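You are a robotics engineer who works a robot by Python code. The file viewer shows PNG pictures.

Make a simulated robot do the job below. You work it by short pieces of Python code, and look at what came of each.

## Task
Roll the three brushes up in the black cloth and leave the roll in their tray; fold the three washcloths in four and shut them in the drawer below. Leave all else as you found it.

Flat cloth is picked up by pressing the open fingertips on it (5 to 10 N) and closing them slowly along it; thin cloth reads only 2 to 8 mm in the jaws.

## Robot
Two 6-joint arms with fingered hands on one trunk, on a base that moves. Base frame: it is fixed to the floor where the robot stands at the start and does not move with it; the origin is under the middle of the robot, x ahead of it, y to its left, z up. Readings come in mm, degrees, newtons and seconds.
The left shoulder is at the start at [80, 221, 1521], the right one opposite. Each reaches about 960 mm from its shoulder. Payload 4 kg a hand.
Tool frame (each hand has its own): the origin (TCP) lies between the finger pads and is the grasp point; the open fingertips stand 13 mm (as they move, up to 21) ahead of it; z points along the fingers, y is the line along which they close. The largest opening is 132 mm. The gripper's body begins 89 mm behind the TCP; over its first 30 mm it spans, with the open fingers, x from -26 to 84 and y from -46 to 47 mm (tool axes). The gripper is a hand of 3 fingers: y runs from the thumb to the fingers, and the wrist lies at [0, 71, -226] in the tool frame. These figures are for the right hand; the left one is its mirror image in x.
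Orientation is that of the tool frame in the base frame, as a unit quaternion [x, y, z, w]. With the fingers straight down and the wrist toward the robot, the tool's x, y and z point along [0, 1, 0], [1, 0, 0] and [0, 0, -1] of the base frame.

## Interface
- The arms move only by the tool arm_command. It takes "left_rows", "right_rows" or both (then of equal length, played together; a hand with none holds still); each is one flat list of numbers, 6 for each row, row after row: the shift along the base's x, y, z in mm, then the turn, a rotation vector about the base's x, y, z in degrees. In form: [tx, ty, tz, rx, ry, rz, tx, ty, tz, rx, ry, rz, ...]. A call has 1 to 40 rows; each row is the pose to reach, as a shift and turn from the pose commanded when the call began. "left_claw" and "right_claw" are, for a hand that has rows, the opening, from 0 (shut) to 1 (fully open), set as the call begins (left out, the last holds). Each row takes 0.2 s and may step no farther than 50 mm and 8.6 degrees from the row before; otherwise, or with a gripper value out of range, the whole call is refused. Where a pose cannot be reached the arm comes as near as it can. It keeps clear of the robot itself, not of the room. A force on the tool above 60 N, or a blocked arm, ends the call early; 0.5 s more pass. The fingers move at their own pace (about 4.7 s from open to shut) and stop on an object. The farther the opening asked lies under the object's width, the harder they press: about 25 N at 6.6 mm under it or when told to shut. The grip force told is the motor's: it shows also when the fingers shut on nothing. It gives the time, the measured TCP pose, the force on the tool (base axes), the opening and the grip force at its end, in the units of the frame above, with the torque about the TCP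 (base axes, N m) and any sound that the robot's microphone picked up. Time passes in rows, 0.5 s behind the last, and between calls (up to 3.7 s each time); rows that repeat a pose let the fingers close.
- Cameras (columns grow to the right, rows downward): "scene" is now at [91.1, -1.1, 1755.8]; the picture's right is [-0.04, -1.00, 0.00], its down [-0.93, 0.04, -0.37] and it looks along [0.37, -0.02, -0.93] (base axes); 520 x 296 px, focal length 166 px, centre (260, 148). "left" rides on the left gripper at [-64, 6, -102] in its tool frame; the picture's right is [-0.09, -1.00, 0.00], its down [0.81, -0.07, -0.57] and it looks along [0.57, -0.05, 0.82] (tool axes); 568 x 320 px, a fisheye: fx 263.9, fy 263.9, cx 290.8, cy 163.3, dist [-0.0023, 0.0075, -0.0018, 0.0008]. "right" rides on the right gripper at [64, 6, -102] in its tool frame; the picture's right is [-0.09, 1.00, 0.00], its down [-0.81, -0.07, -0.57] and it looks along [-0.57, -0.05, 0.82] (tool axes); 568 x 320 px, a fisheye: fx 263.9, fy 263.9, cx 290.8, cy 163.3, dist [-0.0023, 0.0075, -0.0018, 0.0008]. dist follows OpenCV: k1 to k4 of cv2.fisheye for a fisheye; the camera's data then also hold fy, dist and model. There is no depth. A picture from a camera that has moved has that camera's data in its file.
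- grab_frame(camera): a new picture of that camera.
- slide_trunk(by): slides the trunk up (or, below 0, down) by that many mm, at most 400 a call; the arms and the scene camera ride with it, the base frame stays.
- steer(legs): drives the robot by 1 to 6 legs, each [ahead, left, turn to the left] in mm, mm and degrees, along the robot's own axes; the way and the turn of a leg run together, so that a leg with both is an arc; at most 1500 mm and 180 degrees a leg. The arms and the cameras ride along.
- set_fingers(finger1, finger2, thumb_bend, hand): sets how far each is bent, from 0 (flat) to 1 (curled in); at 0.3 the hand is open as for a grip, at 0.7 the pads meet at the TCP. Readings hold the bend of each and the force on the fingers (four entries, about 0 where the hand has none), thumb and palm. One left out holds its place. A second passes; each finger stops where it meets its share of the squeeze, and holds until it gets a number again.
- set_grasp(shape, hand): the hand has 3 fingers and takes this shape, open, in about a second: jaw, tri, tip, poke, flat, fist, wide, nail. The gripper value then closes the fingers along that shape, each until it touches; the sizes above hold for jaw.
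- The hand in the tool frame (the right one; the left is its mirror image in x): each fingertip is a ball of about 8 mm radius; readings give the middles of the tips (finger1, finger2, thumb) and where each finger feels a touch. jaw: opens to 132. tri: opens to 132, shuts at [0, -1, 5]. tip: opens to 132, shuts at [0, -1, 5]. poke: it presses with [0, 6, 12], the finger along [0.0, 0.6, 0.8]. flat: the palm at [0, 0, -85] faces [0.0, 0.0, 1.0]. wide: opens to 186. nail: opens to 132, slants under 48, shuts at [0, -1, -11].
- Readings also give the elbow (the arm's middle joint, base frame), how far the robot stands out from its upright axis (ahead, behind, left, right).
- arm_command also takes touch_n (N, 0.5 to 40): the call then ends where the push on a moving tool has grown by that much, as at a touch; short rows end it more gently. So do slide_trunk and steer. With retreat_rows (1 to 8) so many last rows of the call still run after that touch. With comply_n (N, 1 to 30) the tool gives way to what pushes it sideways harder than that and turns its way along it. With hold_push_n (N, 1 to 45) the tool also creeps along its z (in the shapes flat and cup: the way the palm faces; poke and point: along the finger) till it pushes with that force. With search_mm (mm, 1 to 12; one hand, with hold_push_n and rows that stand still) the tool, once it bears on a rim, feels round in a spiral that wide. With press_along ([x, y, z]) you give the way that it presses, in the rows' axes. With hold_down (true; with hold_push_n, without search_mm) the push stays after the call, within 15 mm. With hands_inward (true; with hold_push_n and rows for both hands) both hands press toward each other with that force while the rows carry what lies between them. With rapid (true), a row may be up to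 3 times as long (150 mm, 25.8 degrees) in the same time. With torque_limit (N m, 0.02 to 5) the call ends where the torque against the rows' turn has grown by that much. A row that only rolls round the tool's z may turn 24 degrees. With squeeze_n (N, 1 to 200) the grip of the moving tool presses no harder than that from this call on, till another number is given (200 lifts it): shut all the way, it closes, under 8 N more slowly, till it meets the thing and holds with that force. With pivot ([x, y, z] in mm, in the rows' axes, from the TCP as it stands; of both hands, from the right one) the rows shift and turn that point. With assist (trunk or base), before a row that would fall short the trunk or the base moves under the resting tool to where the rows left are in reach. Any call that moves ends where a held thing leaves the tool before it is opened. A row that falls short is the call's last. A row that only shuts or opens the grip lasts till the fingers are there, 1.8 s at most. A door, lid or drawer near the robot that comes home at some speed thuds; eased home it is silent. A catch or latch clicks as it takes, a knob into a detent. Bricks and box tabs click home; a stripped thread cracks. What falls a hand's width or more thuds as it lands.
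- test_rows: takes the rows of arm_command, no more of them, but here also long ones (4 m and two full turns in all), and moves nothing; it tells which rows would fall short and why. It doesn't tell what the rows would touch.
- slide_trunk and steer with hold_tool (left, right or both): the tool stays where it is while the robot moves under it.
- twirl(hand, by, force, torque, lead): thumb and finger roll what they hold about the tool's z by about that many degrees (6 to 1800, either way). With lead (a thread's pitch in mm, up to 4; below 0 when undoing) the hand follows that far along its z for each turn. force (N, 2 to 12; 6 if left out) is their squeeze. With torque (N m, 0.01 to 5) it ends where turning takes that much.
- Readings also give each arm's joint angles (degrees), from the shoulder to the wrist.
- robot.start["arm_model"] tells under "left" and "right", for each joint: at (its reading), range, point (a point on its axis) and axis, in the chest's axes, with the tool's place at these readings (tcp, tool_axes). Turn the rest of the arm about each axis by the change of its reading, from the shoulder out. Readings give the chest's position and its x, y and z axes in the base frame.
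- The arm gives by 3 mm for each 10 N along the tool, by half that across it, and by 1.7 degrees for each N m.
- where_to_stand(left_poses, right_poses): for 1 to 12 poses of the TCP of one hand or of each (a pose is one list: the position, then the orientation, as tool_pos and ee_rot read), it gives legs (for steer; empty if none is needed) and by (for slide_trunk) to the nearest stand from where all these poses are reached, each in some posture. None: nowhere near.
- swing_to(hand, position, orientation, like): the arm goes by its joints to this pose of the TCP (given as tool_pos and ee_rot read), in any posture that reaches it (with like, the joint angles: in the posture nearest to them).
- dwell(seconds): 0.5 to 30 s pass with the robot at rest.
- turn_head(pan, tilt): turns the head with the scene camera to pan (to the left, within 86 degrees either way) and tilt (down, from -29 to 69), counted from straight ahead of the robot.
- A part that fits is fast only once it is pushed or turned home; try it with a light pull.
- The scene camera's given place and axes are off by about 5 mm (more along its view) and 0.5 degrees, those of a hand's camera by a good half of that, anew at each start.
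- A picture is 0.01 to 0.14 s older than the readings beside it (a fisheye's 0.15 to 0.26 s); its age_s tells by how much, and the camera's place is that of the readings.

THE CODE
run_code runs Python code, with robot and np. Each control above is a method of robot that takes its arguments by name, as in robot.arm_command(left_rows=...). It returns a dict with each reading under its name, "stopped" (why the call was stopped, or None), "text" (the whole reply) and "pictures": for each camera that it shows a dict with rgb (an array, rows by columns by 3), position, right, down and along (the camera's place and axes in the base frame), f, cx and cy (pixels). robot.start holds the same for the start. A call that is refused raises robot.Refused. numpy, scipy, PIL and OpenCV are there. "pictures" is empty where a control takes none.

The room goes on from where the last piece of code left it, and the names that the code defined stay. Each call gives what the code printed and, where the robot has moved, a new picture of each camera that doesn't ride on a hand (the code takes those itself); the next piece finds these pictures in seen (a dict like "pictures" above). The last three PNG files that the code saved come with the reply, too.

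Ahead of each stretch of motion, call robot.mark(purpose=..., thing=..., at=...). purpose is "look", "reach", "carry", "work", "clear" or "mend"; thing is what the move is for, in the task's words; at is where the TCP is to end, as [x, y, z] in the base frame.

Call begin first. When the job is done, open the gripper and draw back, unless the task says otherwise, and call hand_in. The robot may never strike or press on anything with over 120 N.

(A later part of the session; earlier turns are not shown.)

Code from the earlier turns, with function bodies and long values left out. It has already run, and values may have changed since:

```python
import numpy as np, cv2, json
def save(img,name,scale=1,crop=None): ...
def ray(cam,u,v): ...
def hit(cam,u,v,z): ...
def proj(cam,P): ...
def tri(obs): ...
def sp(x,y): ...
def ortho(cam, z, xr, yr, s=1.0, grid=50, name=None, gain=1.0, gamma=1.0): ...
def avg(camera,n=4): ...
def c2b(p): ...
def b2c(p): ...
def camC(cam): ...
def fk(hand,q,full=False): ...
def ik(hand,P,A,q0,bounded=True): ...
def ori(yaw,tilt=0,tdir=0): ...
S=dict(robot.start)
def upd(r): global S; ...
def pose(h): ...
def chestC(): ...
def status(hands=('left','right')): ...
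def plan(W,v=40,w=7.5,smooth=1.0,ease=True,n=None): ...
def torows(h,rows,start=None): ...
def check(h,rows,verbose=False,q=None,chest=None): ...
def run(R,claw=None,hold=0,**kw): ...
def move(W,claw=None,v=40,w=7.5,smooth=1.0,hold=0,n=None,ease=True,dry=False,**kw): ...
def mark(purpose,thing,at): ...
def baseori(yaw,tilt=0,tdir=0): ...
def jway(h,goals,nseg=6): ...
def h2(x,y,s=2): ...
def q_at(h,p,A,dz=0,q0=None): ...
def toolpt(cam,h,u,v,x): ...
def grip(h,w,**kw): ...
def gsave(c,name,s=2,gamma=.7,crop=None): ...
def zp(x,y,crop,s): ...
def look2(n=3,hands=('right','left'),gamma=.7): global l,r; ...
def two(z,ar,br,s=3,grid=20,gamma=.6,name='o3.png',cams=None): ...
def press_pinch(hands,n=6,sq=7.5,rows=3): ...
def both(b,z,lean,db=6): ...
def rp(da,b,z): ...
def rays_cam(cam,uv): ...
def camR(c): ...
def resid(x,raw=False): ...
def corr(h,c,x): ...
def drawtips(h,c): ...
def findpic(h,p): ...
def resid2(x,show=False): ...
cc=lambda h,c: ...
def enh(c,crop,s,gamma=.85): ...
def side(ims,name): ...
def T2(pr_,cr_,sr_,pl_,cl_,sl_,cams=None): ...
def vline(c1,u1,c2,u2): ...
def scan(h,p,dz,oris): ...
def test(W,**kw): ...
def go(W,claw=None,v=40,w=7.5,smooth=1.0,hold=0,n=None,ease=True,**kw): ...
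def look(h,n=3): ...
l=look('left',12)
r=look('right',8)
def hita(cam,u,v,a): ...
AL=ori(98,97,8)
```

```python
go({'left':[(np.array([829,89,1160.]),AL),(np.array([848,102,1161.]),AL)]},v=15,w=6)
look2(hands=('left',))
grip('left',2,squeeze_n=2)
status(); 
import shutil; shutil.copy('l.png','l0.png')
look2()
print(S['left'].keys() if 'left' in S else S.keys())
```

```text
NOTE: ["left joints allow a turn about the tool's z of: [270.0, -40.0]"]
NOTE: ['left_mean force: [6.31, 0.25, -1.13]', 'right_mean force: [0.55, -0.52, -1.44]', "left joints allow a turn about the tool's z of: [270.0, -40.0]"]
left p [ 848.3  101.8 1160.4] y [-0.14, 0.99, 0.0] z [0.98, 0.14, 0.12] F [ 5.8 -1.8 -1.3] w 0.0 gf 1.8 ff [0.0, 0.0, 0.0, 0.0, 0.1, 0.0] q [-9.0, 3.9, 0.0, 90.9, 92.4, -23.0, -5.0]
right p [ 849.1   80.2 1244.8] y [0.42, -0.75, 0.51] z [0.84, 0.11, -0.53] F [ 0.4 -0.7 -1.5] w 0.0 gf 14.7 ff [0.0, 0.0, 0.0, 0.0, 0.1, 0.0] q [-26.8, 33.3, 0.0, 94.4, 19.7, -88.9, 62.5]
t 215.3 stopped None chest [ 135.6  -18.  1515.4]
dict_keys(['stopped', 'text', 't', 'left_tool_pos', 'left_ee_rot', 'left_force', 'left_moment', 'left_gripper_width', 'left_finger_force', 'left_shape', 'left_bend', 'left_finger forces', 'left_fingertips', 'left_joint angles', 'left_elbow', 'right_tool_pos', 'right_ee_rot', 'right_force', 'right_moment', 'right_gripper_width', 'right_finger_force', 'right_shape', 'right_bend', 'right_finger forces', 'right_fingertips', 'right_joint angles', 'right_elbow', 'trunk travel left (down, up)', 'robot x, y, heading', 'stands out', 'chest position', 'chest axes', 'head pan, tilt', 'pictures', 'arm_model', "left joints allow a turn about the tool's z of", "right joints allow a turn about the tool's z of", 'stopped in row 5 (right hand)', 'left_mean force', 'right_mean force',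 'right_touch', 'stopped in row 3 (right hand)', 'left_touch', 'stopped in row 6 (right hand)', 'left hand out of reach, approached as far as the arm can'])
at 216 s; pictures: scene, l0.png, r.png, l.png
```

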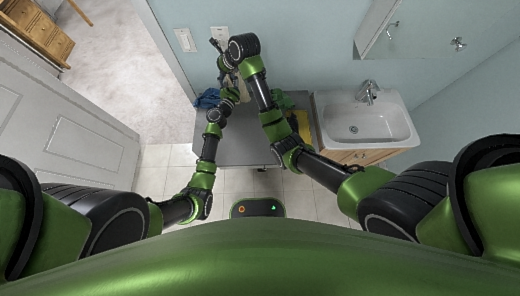

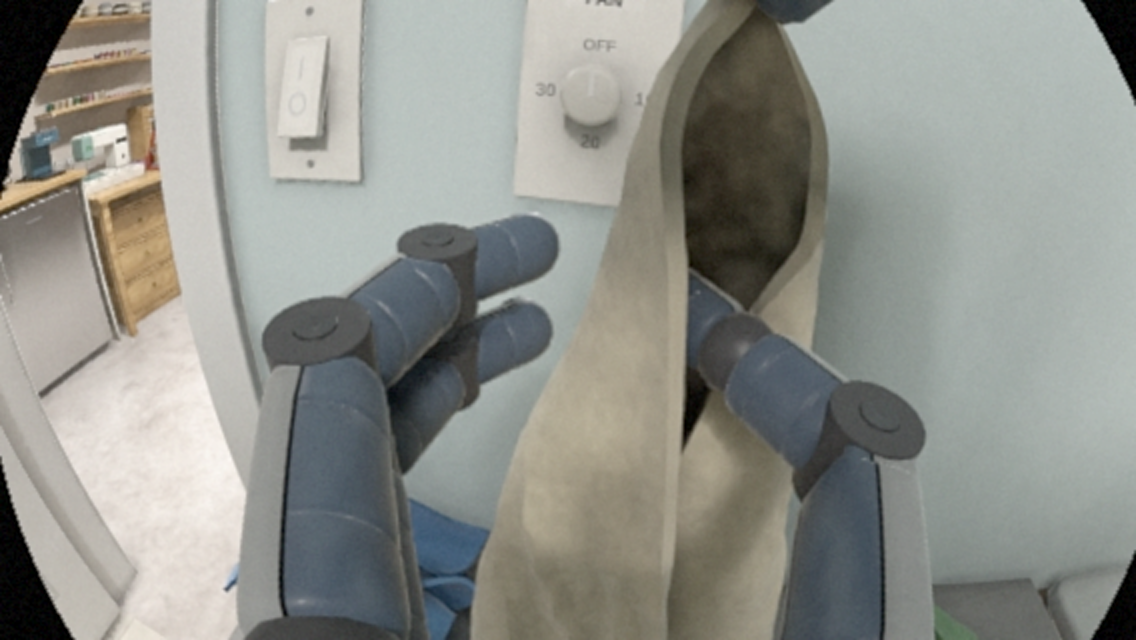

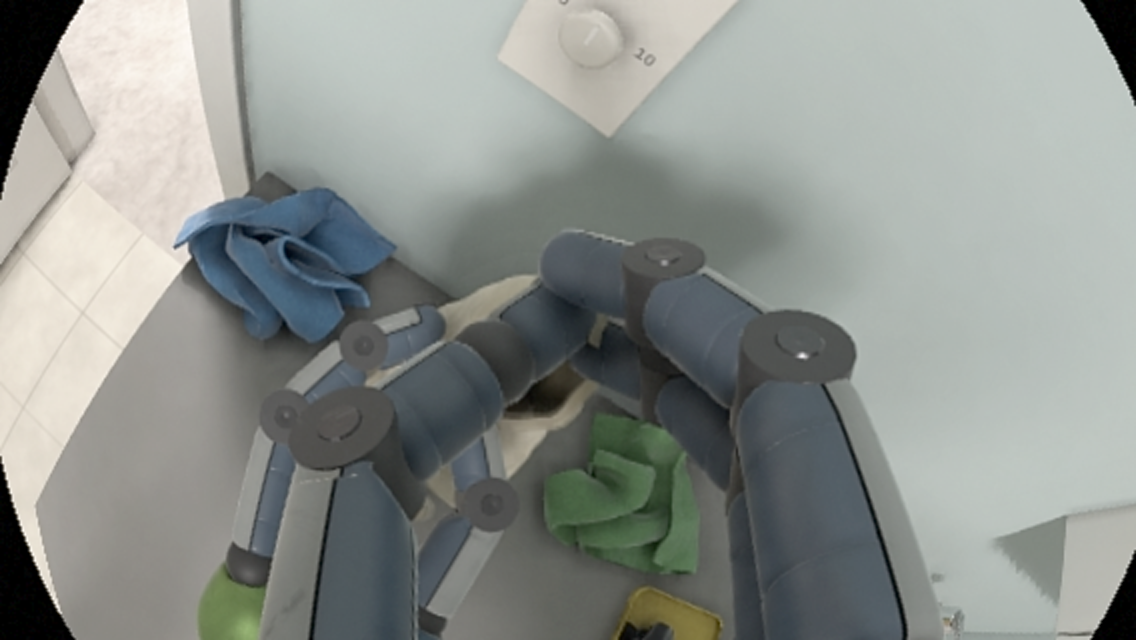

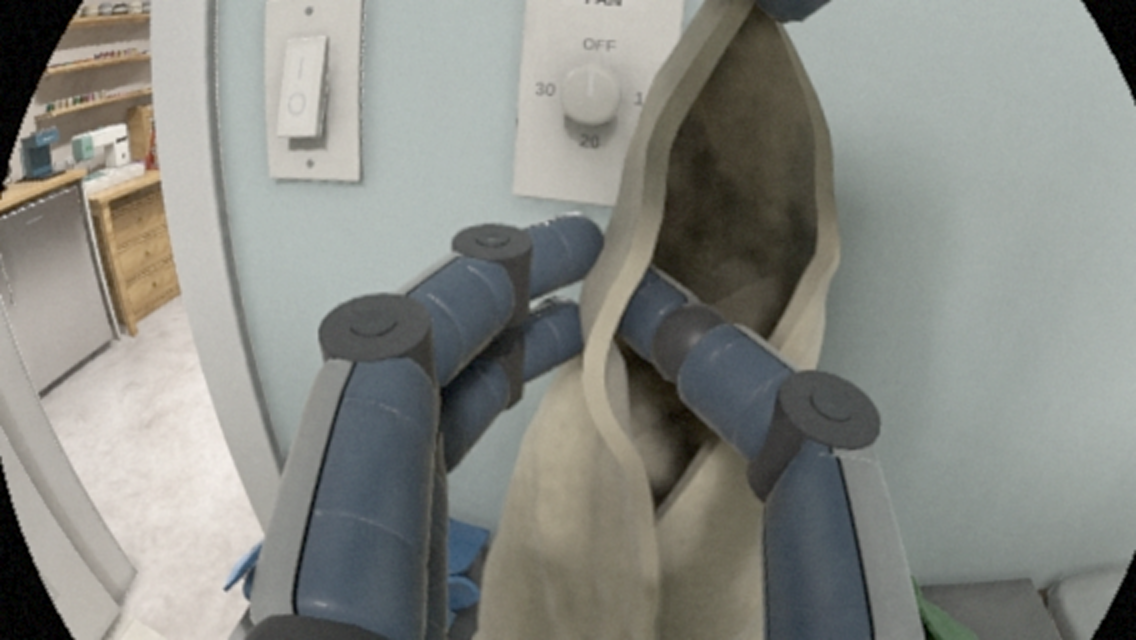

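```python
print(S['left_fingertips'],S['right_fingertips'])
mark('work','beige washcloth',[832,108,1000])
A2=ori(98,92,8)
go({'left':[(np.array([845,104,1128.]),A2)]},v=12,w=4)
status(); look2(); print(S['left_fingertips'],S['right_fingertips'])
```

```text
[[-12.6, 7.3, 7.3], [11.2, 8.2, 7.2], [0.0, -8.5, 5.8]] [[12.4, 0.9, 3.4], [-12.3, 3.1, 4.9], [0.0, -5.0, 3.4]]
NOTE: ["left joints allow a turn about the tool's z of: [270.0, -40.0]"]
left p [ 845.7  103.5 1132.4] y [-0.13, 0.99, -0.0] z [0.99, 0.13, 0.04] F [ 6.8 -4.   9. ] w 0.0 gf 2.3 ff [0.1, 0.1, 0.1, 0.0, 0.0, 0.0] q [-8.6, 3.3, 0.0, 89.8, 88.2, -23.9, 1.1]
right p [ 849.4   80.7 1241.2] y [0.43, -0.75, 0.51] z [0.84, 0.11, -0.53] F [  0.    2.5 -11.1] w 0.0 gf 15.0 ff [0.1, 0.0, 0.0, 0.0, 0.0, 0.1] q [-26.8, 33.2, 0.0, 94.0, 19.8, -88.6, 62.4]
t 217.3 stopped None chest [ 135.5  -17.8 1515.4]
[[-12.6, 7.3, 7.3], [11.9, 7.1, 6.1], [-0.1, -8.5, 5.6]] [[12.4, 0.9, 3.4], [-11.4, 1.8, 4.7], [0.2, -6.2, 2.8]]
at 218 s; pictures: scene, r.png, l.png
```

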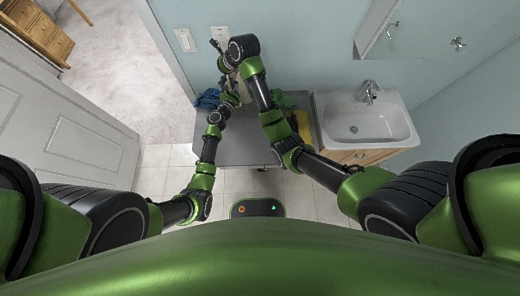

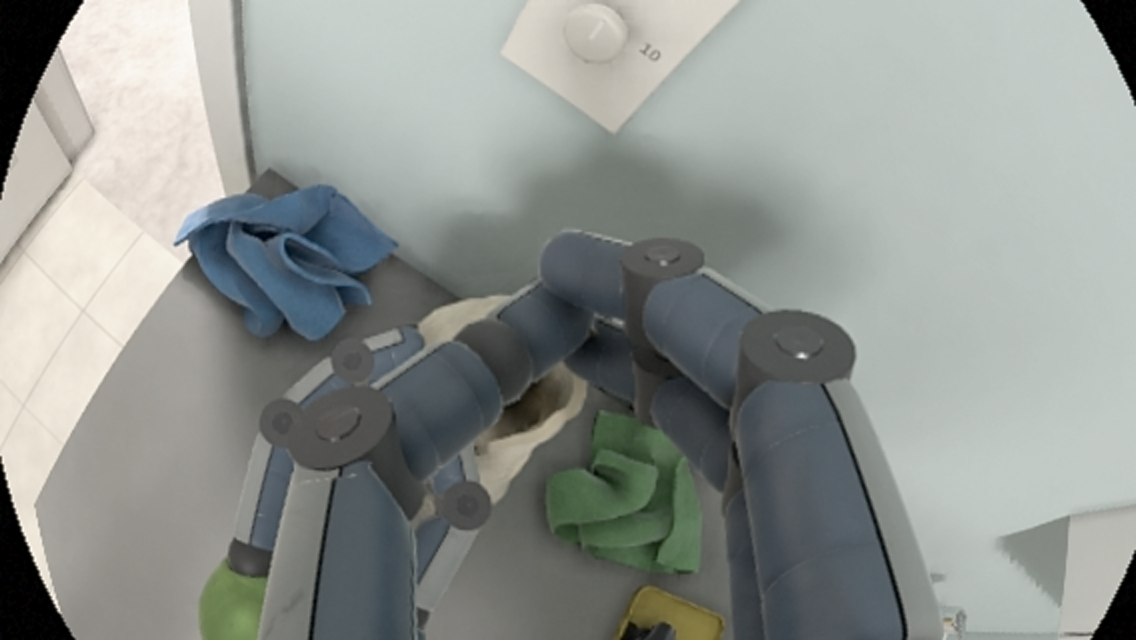

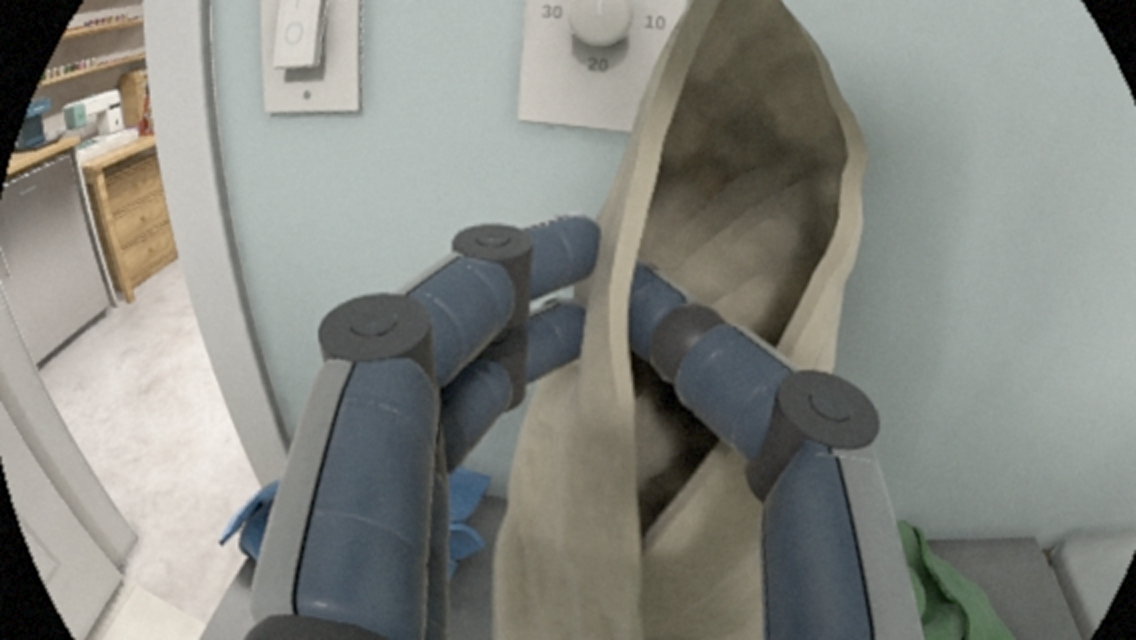

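```python
grip('left',12)
status(['left'])
go({'left':[(np.array([847,98,1090.]),ori(101,86,11)),(np.array([840,94,1050.]),ori(104,80,14))]},v=20,w=4)
status(); look2(); print(S['left_fingertips'])
```

```text
NOTE: ['left_mean force: [6.94, -0.12, 0.6]', 'right_mean force: [0.01, 0.67, -3.28]', "left joints allow a turn about the tool's z of: [270.0, -40.0]"]
left p [ 845.6  103.9 1133.1] y [-0.13, 0.99, -0.0] z [0.99, 0.13, 0.03] F [ 6.7 -1.8 -1. ] w 12.5 gf 0.1 ff [0.1, 0.0, 0.0, 0.0, 0.0, 0.0] q [-8.5, 3.2, 0.0, 90.4, 85.7, -24.0, 4.0]
t 221.9 stopped None chest [ 135.5  -17.9 1515.4]
NOTE: ["left joints allow a turn about the tool's z of: [0.0, 0.0]"]
left p [ 838.9   94.4 1045.5] y [-0.24, 0.97, -0.0] z [0.96, 0.24, -0.17] F [ 5.  -1.6 -0.9] w 12.5 gf 0.0 ff [0.1, 0.0, 0.0, 0.0, 0.0, 0.1] q [-13.6, 4.0, 0.0, 82.4, 73.6, -13.2, 21.5]
right p [ 849.2   80.2 1244.8] y [0.42, -0.75, 0.51] z [0.84, 0.11, -0.53] F [ 0.2  0.3 -1.4] w 0.0 gf 15.5 ff [0.0, 0.1, 0.0, 0.0, 0.0, 0.0] q [-26.8, 33.3, 0.0, 94.4, 19.7, -88.9, 62.5]
t 223.7 stopped None chest [ 135.6  -18.  1515.4]
[[-12.0, 13.7, 5.4], [11.8, 13.8, 5.3], [0.1, -14.4, 3.6]]
at 224 s; pictures: scene, r.png, l.png
```

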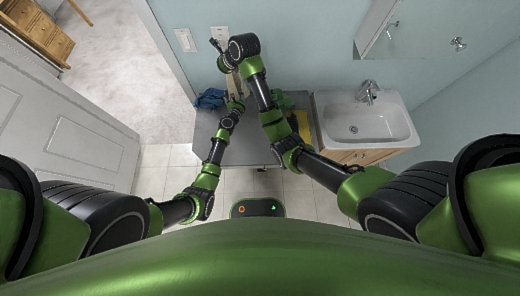

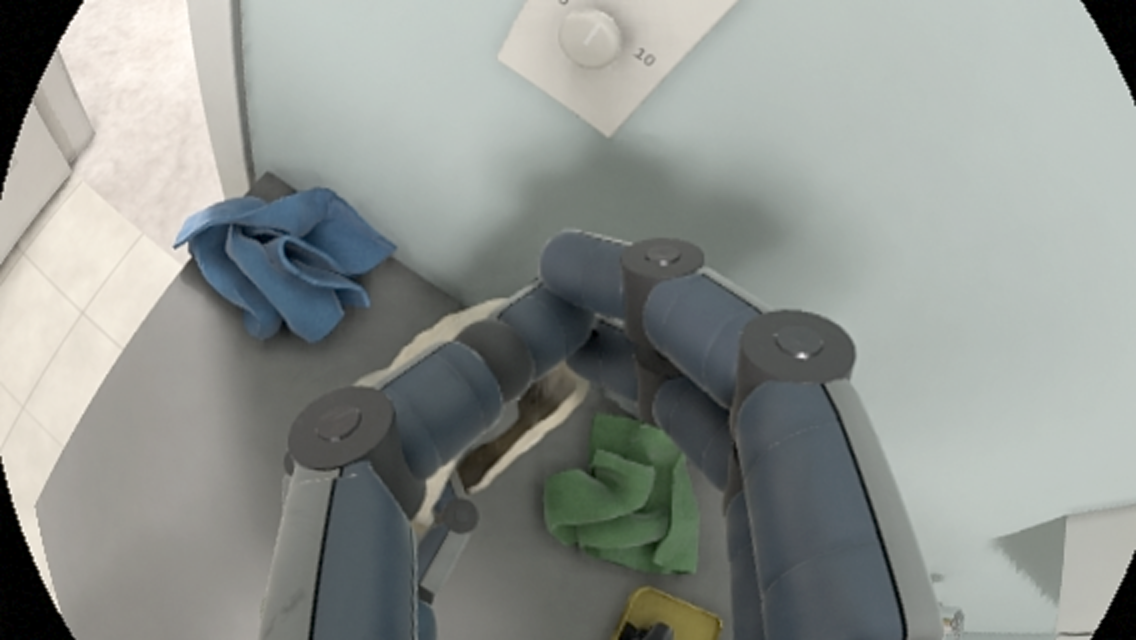

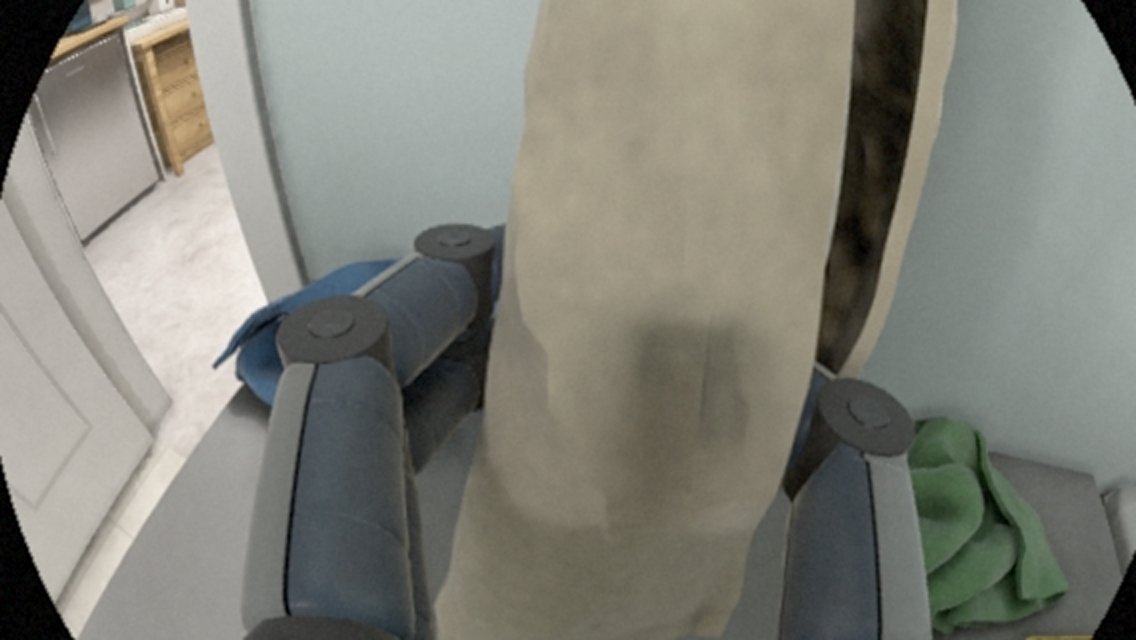

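```python
look2()
sc=look('scene')
side([enh(r,(180,160,320,310),6,0.7),enh(sc,(215,60,265,130),12)],'z.png')
print(l['position'])
```

```text
[ 748.7   81.7 1127.5]
at 227 s; pictures: r.png, l.png, z.png
```

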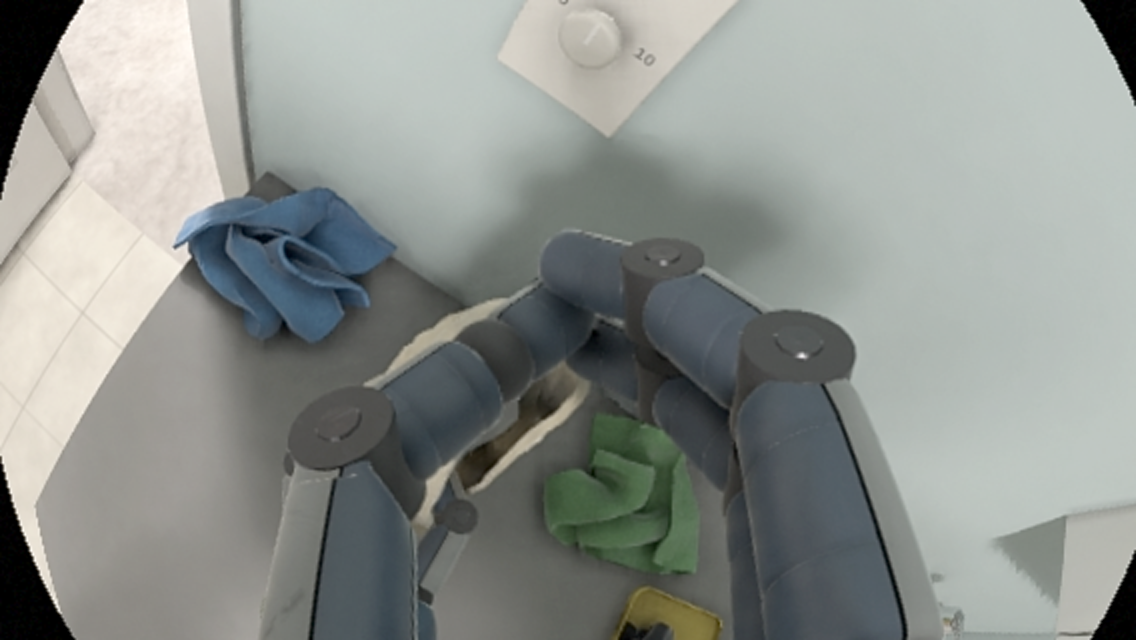

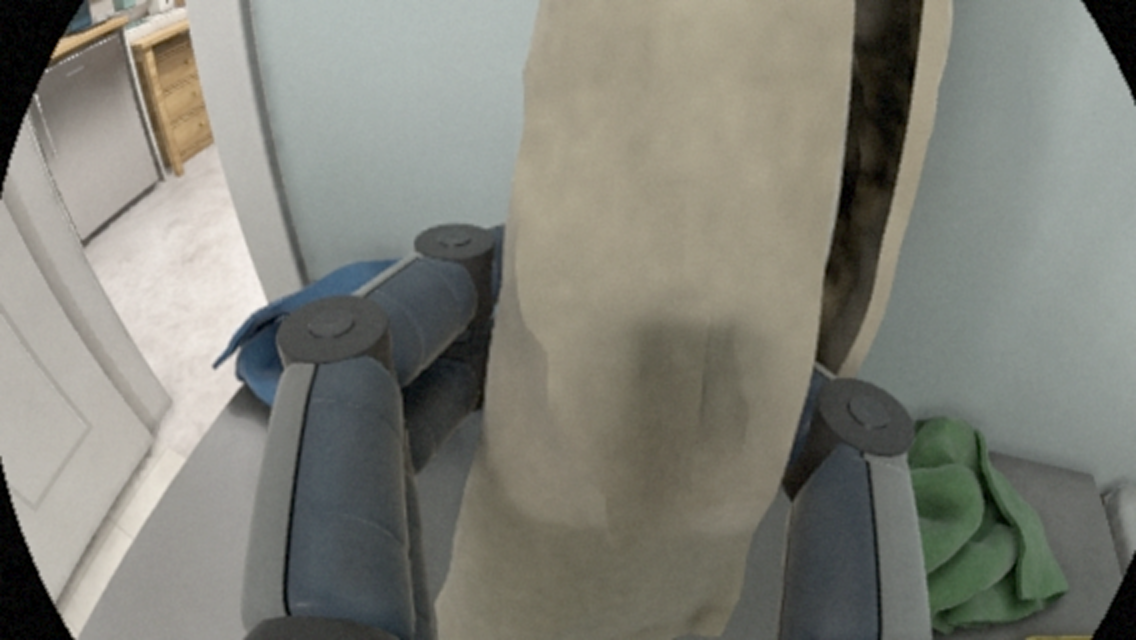

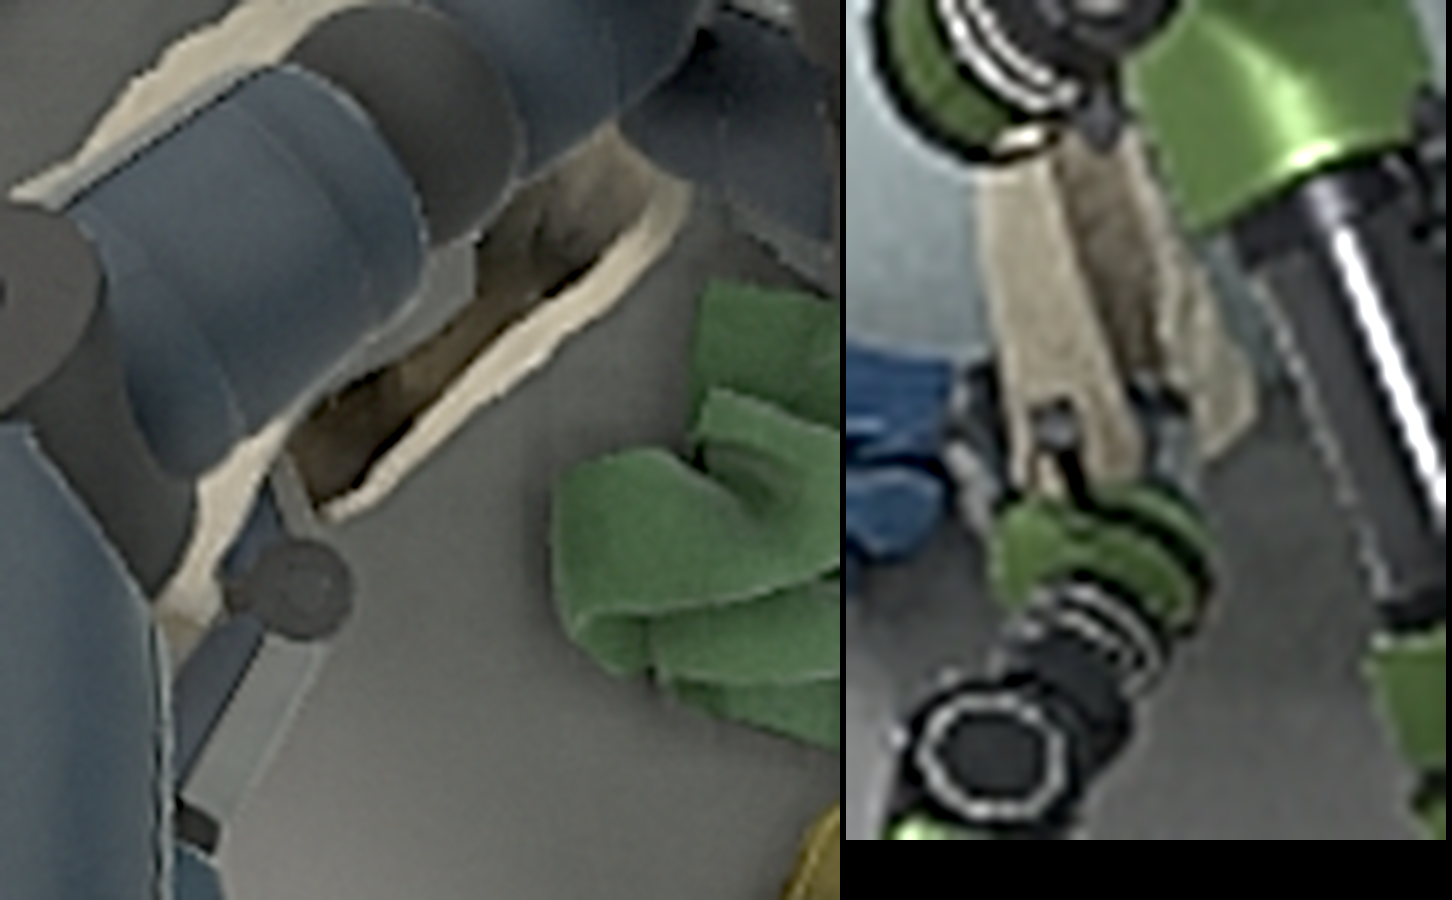

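```python
go({'left':[(np.array([804,84,1020.]),ori(104,80,14))]},v=15,w=4)
status(); look2()
sc=look('scene')
side([enh(r,(160,180,300,320),6,0.7),enh(sc,(215,60,265,130),12)],'z.png')
```

```text
NOTE: ["left joints allow a turn about the tool's z of: [0.0, 0.0]"]
left p [ 803.7   84.1 1020.2] y [-0.24, 0.97, 0.0] z [0.95, 0.24, -0.18] F [ 5.3 -1.9 -1. ] w 12.5 gf 0.1 ff [0.1, 0.0, 0.0, 0.0, 0.0, 0.1] q [-16.3, -0.1, 0.0, 83.2, 84.6, -10.0, 10.6]
right p [ 849.3   80.1 1244.7] y [0.42, -0.75, 0.51] z [0.84, 0.11, -0.53] F [ 0.4  0.3 -1.5] w 0.0 gf 14.6 ff [0.0, 0.1, 0.1, 0.0, 0.1, 0.0] q [-26.8, 33.3, 0.0, 94.3, 19.7, -88.9, 62.4]
t 228.1 stopped None chest [ 135.5  -18.  1515.4]
at 229 s; pictures: scene, r.png, l.png, z.png
```

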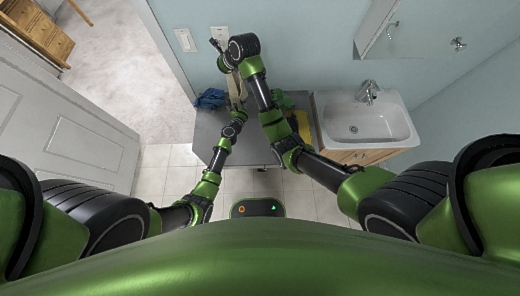

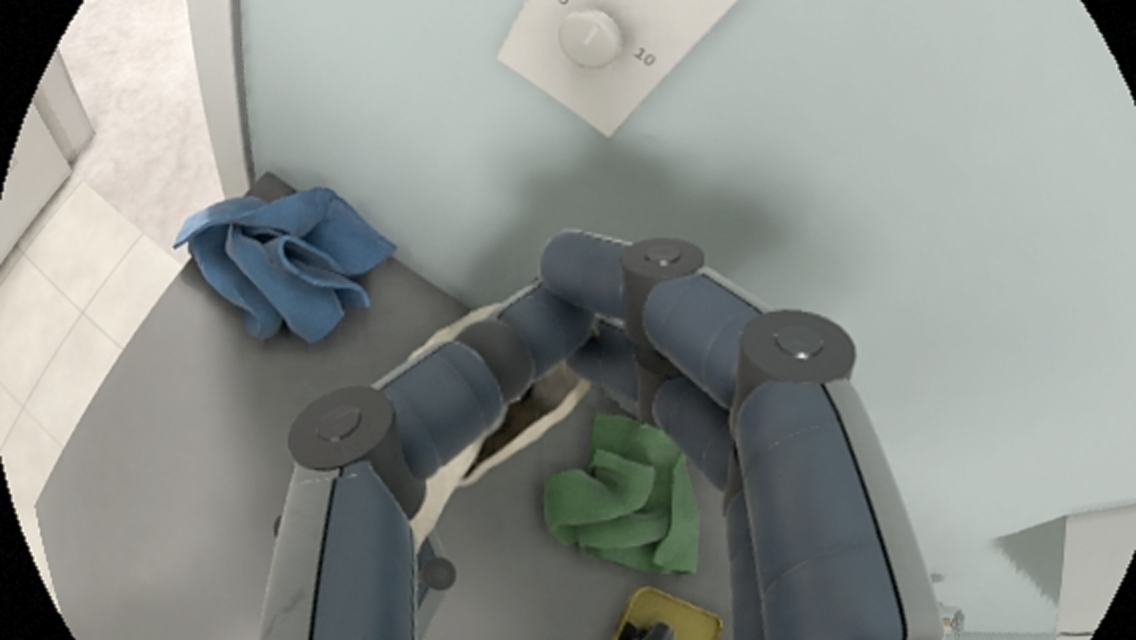

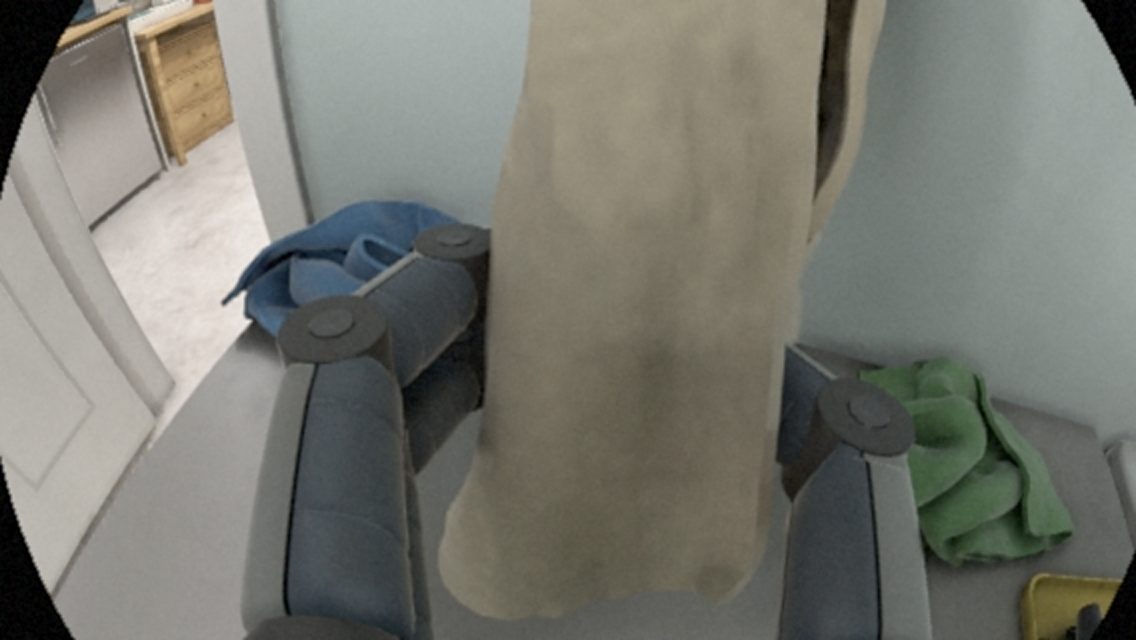

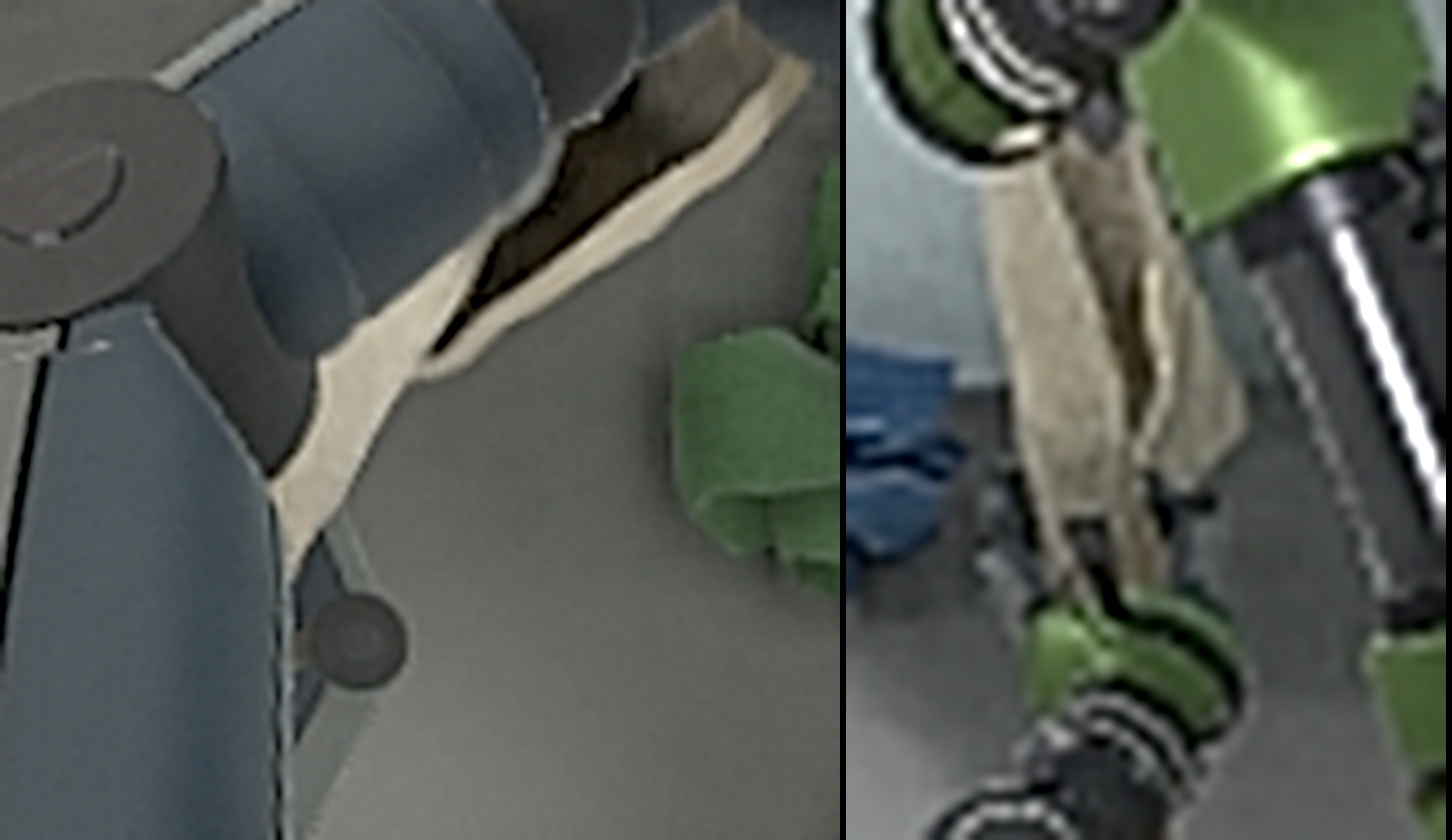

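```python
go({'left':[(np.array([762,72,1022.]),ori(115,84,25))]},claw={'left':15},v=15,w=4)
status(); look2()
sc=look('scene')
side([enh(r,(160,180,300,320),6,0.7),enh(sc,(215,60,265,130),12)],'z.png')
```

```text
["left hand would fall short: row 2, 3, 4 (row 2: the arm can't take that pose from this posture; short by 5.0 mm and 2.0 degrees; another posture of the arm reaches the last pose; with assist the robot looks for a place from which the rows are in reach)"]
Traceback (most recent call last):
  File "code101", line 1, in <module>
    go({'left':[(np.array([762,72,1022.]),ori(115,84,25))]},claw={'left':15},v=15,w=4)
    ~~^^^^^^^^^^^^^^^^^^^^^^^^^^^^^^^^^^^^^^^^^^^^^^^^^^^^^^^^^^^^^^^^^^^^^^^^^^^^^^^^
  File "code69", line 10, in go
    print(t); raise Exception('not in reach')
              ^^^^^^^^^^^^^^^^^^^^^^^^^^^^^^^
Exception: not in reach
at 230 s; pictures: scene
```

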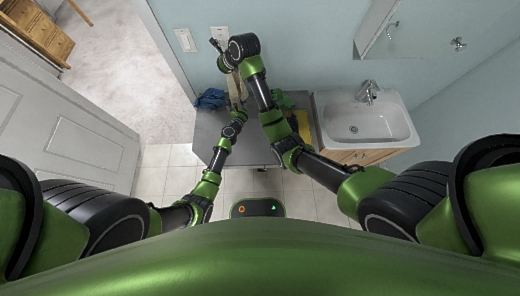

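```python
for A in (ori(112,68,22),ori(108,70,18),ori(104,70,14)):
    rows,txt=test({'left':[(np.array([762,72,1020.]),A)]},v=15,w=4)
    print(txt)
    if 'every row' in str(txt): break
go({'left':[(np.array([762,72,1020.]),A)]},claw={'left':15},v=15,w=4)
status(); look2()
sc=look('scene')
side([enh(r,(160,180,300,320),6,0.7),enh(sc,(215,60,265,130),12)],'z.png')
```

```text
["left hand would fall short: row 2 (row 2: the arm can't take that pose from this posture; short by 7.0 mm and 2.0 degrees; another posture of the arm reaches the last pose; with assist the robot looks for a place from which the rows are in reach)"]
['every row is in reach']
NOTE: ["left joints allow a turn about the tool's z of: [330.0, -10.0]"]
left p [ 762.7   72.1 1020.3] y [-0.31, 0.95, 0.0] z [0.89, 0.29, -0.34] F [ 4.8 -1.2 -1.1] w 14.8 gf 0.1 ff [0.1, 0.1, 0.0, 0.0, 0.0, 0.1] q [-21.7, -4.5, 0.0, 94.3, 7.7, -15.2, 95.0]
right p [ 849.3   80.1 1244.7] y [0.42, -0.75, 0.51] z [0.84, 0.11, -0.53] F [ 0.3  0.4 -1.6] w 0.0 gf 15.1 ff [0.0, 0.0, 0.0, 0.0, 0.0, 0.0] q [-26.8, 33.3, 0.0, 94.3, 19.7, -88.9, 62.4]
t 231.7 stopped None chest [ 135.4  -18.1 1515.4]
at 233 s; pictures: scene, r.png, l.png, z.png
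```

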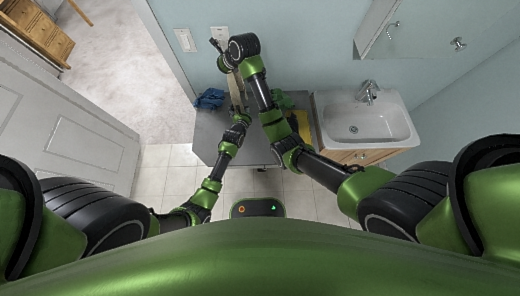

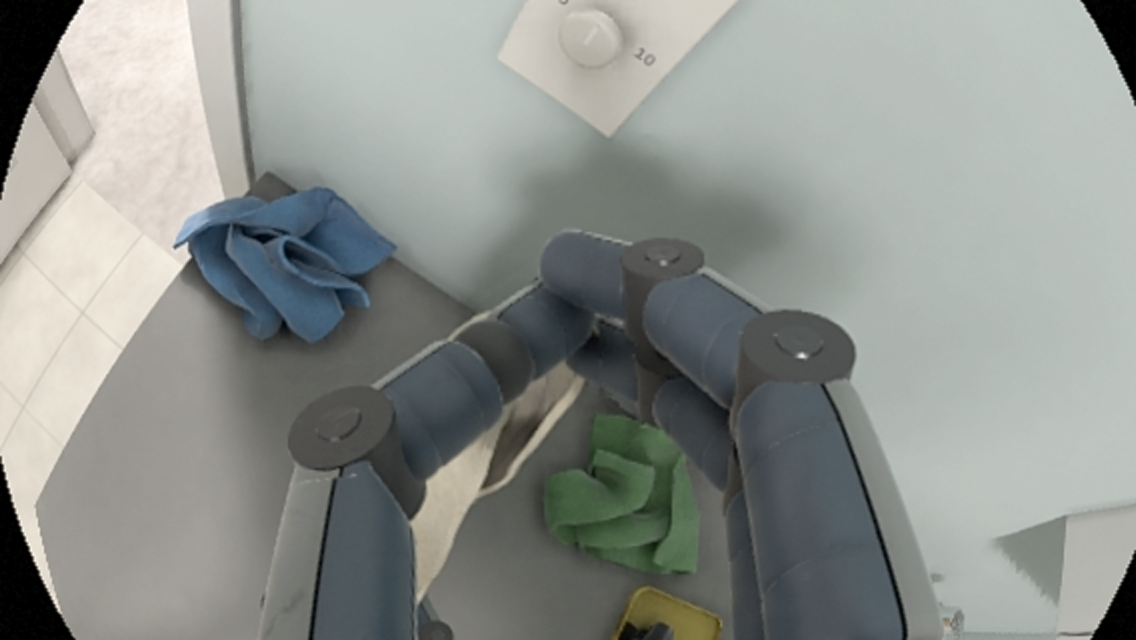

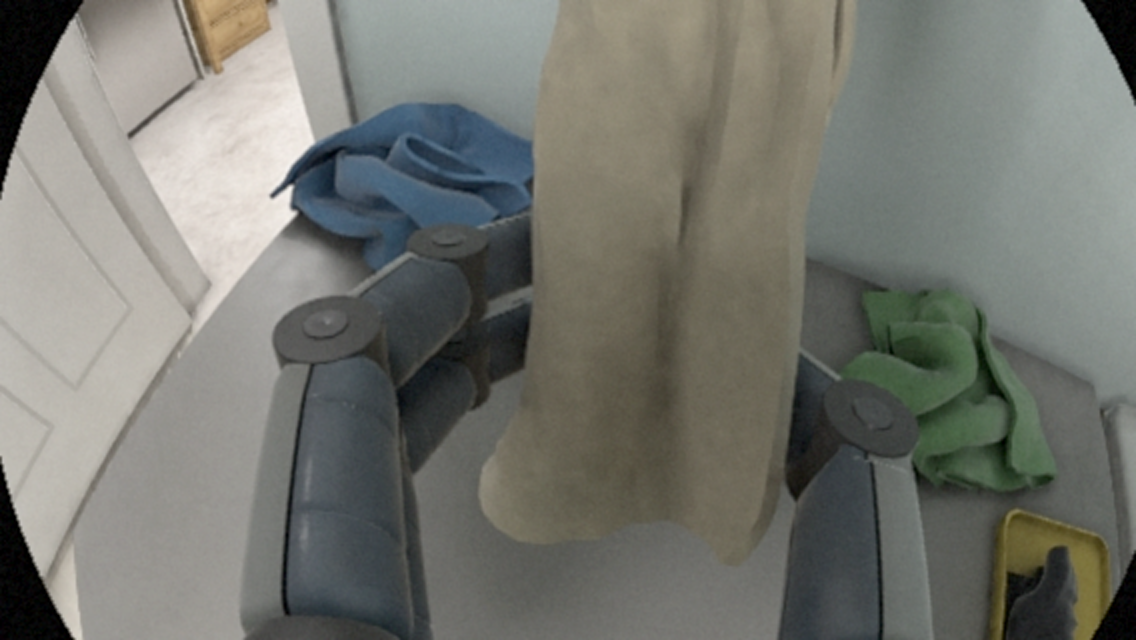

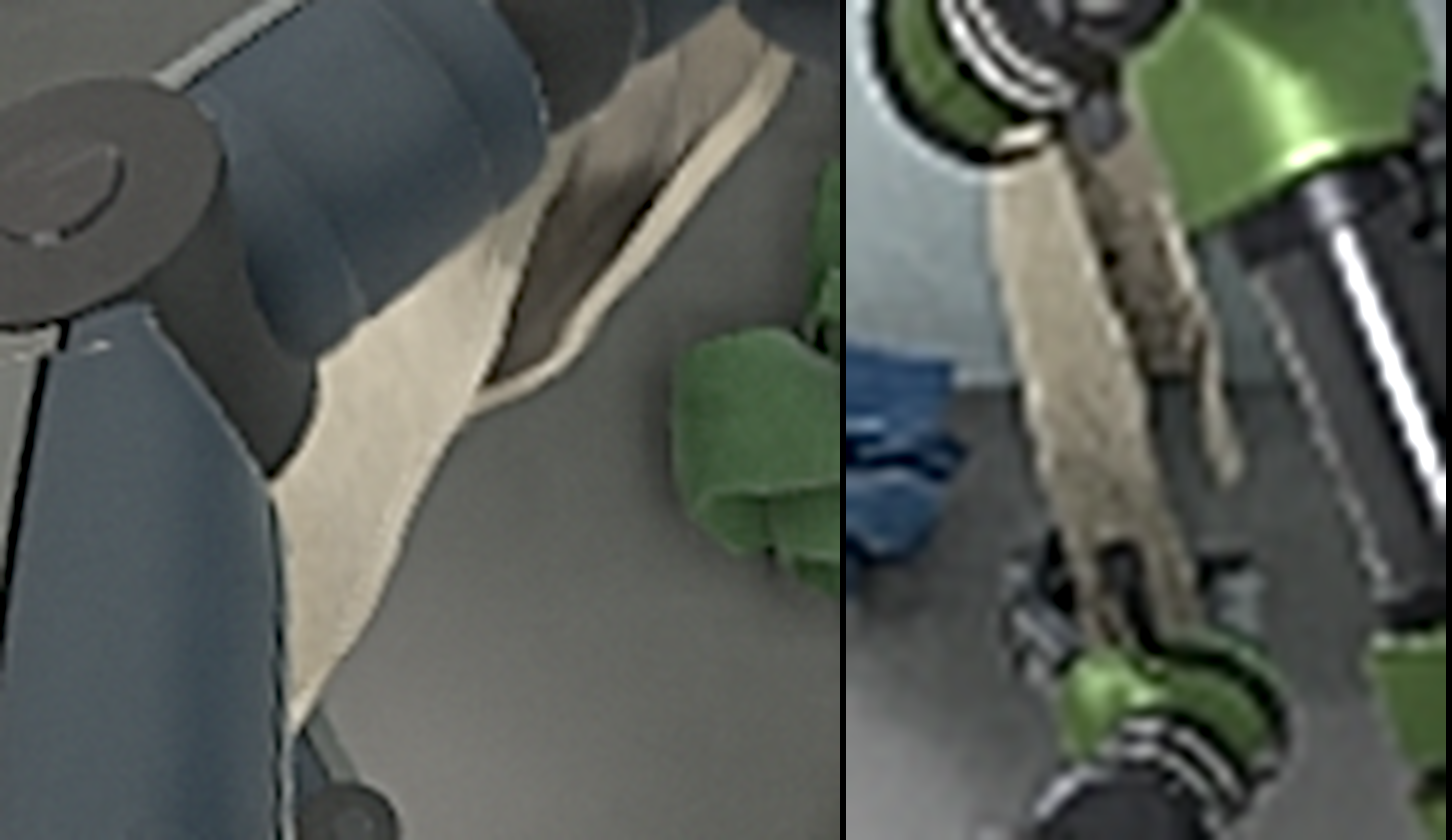

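```python
def toolray(cam,h,u,v):
    p,A=pose(h)
    d=ray(cam,u,v); 
    if isinstance(d,tuple): d=d[-1]
    return A.T@(np.array(cam['position'])-p),A.T@d
def toolx(cam,h,x,y,xs):
    o,d=toolray(cam,h,*h2(x,y))
    return [np.round(o+d*(xx-o[0])/d[0]) for xx in xs]
print(pose('left'))
for q in [(805,250),(798,350),(785,450),(735,562),(660,520),(540,542),(482,490),(680,250),(530,300)]:
    print(q,toolx(l,'left',*q,(-12,0,12,25,40)))
```

```text
(array([ 762.7,   72.1, 1020.3]), array([[-0.3, -0.3,  0.9],
       [-0.1,  1. ,  0.3],
       [-0.9,  0. , -0.3]]))
(805, 250) [array([-12., -56.,  15.]), array([  0., -70.,  42.]), array([ 12., -85.,  69.]), array([  25., -101.,   98.]), array([  40., -119.,  132.])]
(798, 350) [array([-12., -36., -30.]), array([  0., -47., -14.]), array([ 12., -57.,   3.]), array([ 25., -68.,  21.]), array([ 40., -81.,  42.])]
(785, 450) [array([-12., -25., -55.]), array([  0., -33., -44.]), array([ 12., -41., -34.]), array([ 25., -50., -22.]), array([ 40., -60.,  -8.])]
(735, 562) [array([-12., -14., -74.]), array([  0., -19., -67.]), array([ 12., -24., -60.]), array([ 25., -30., -53.]), array([ 40., -36., -44.])]
(660, 520) [array([-12.,  -5., -67.]), array([  0.,  -8., -59.]), array([ 12., -12., -51.]), array([ 25., -15., -42.]), array([ 40., -19., -32.])]
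(540, 542) [array([-12.,   9., -71.]), array([  0.,   9., -64.]), array([ 12.,   9., -57.]), array([ 25.,   9., -49.]), array([ 40.,   9., -40.])]
(482, 490) [array([-12.,  17., -64.]), array([  0.,  18., -55.]), array([ 12.,  20., -47.]), array([ 25.,  22., -37.]), array([ 40.,  24., -26.])]
(680, 250) [array([-12., -19.,   7.]), array([  0., -26.,  31.]), array([ 12., -32.,  56.]), array([ 25., -39.,  83.]), array([ 40., -47., 114.])]
(530, 300) [array([-12.,  14., -20.]), array([ 0., 15., -2.]), array([12., 16., 17.]), array([25., 17., 37.]), array([40., 18., 61.])]
at 233 s; pictures: none, as the robot has not moved
```

```python
go({'left':[(np.array([730,65,1032.]),ori(108,62,18))]},v=14,w=4)
status(['left']); look2(hands=('left',))
```

```text
NOTE: ["left joints allow a turn about the tool's z of: [320.0, -10.0]"]
left p [ 729.1   64.9 1031.5] y [-0.31, 0.95, -0.0] z [0.84, 0.27, -0.47] F [ 4.3 -2.  -1.3] w 14.8 gf 0.1 ff [0.1, 0.0, 0.0, 0.0, 0.0, 0.0] q [-23.5, -7.8, 0.0, 104.0, 4.7, -27.1, 104.0]
t 235.9 stopped None chest [ 135.   -18.  1515.4]
at 236 s; pictures: scene, l.png
```

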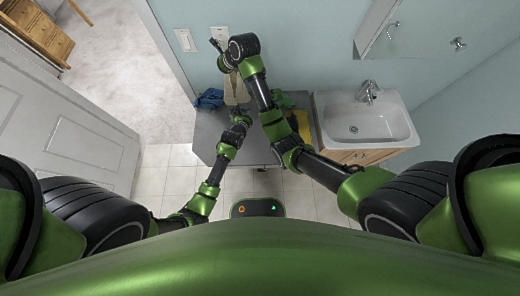

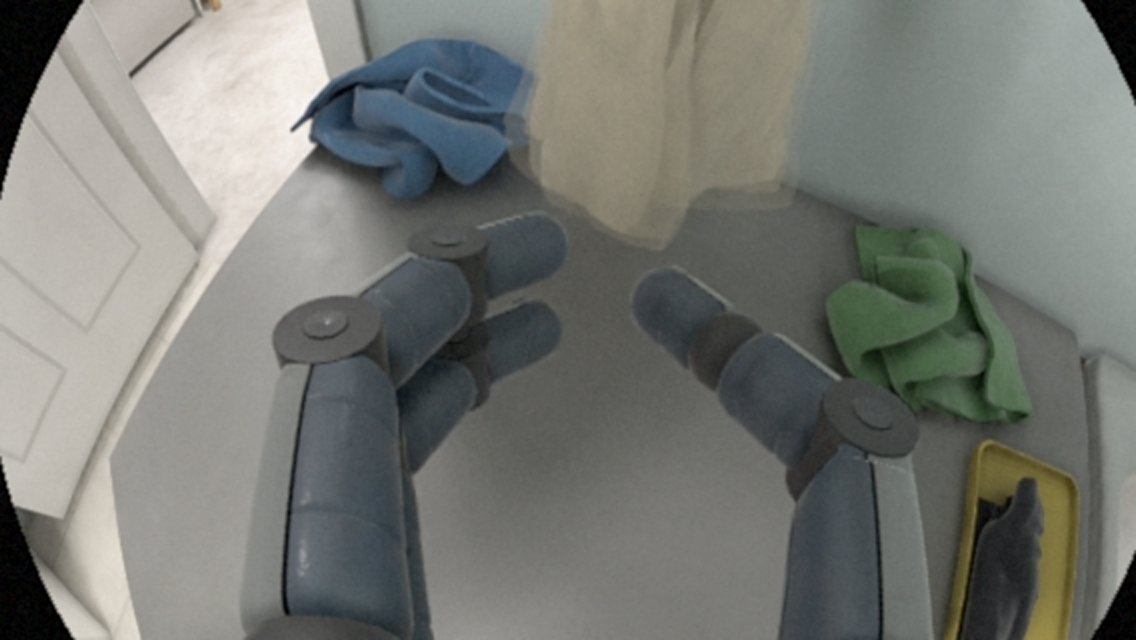

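```python
look2()
sc=look('scene')
side([enh(l,(230,0,430,140),4,0.8),enh(sc,(215,60,265,115),12)],'z.png')
print(l['position'])
```

```text
[ 669.    55.5 1137.9]
at 241 s; pictures: r.png, l.png, z.png
```

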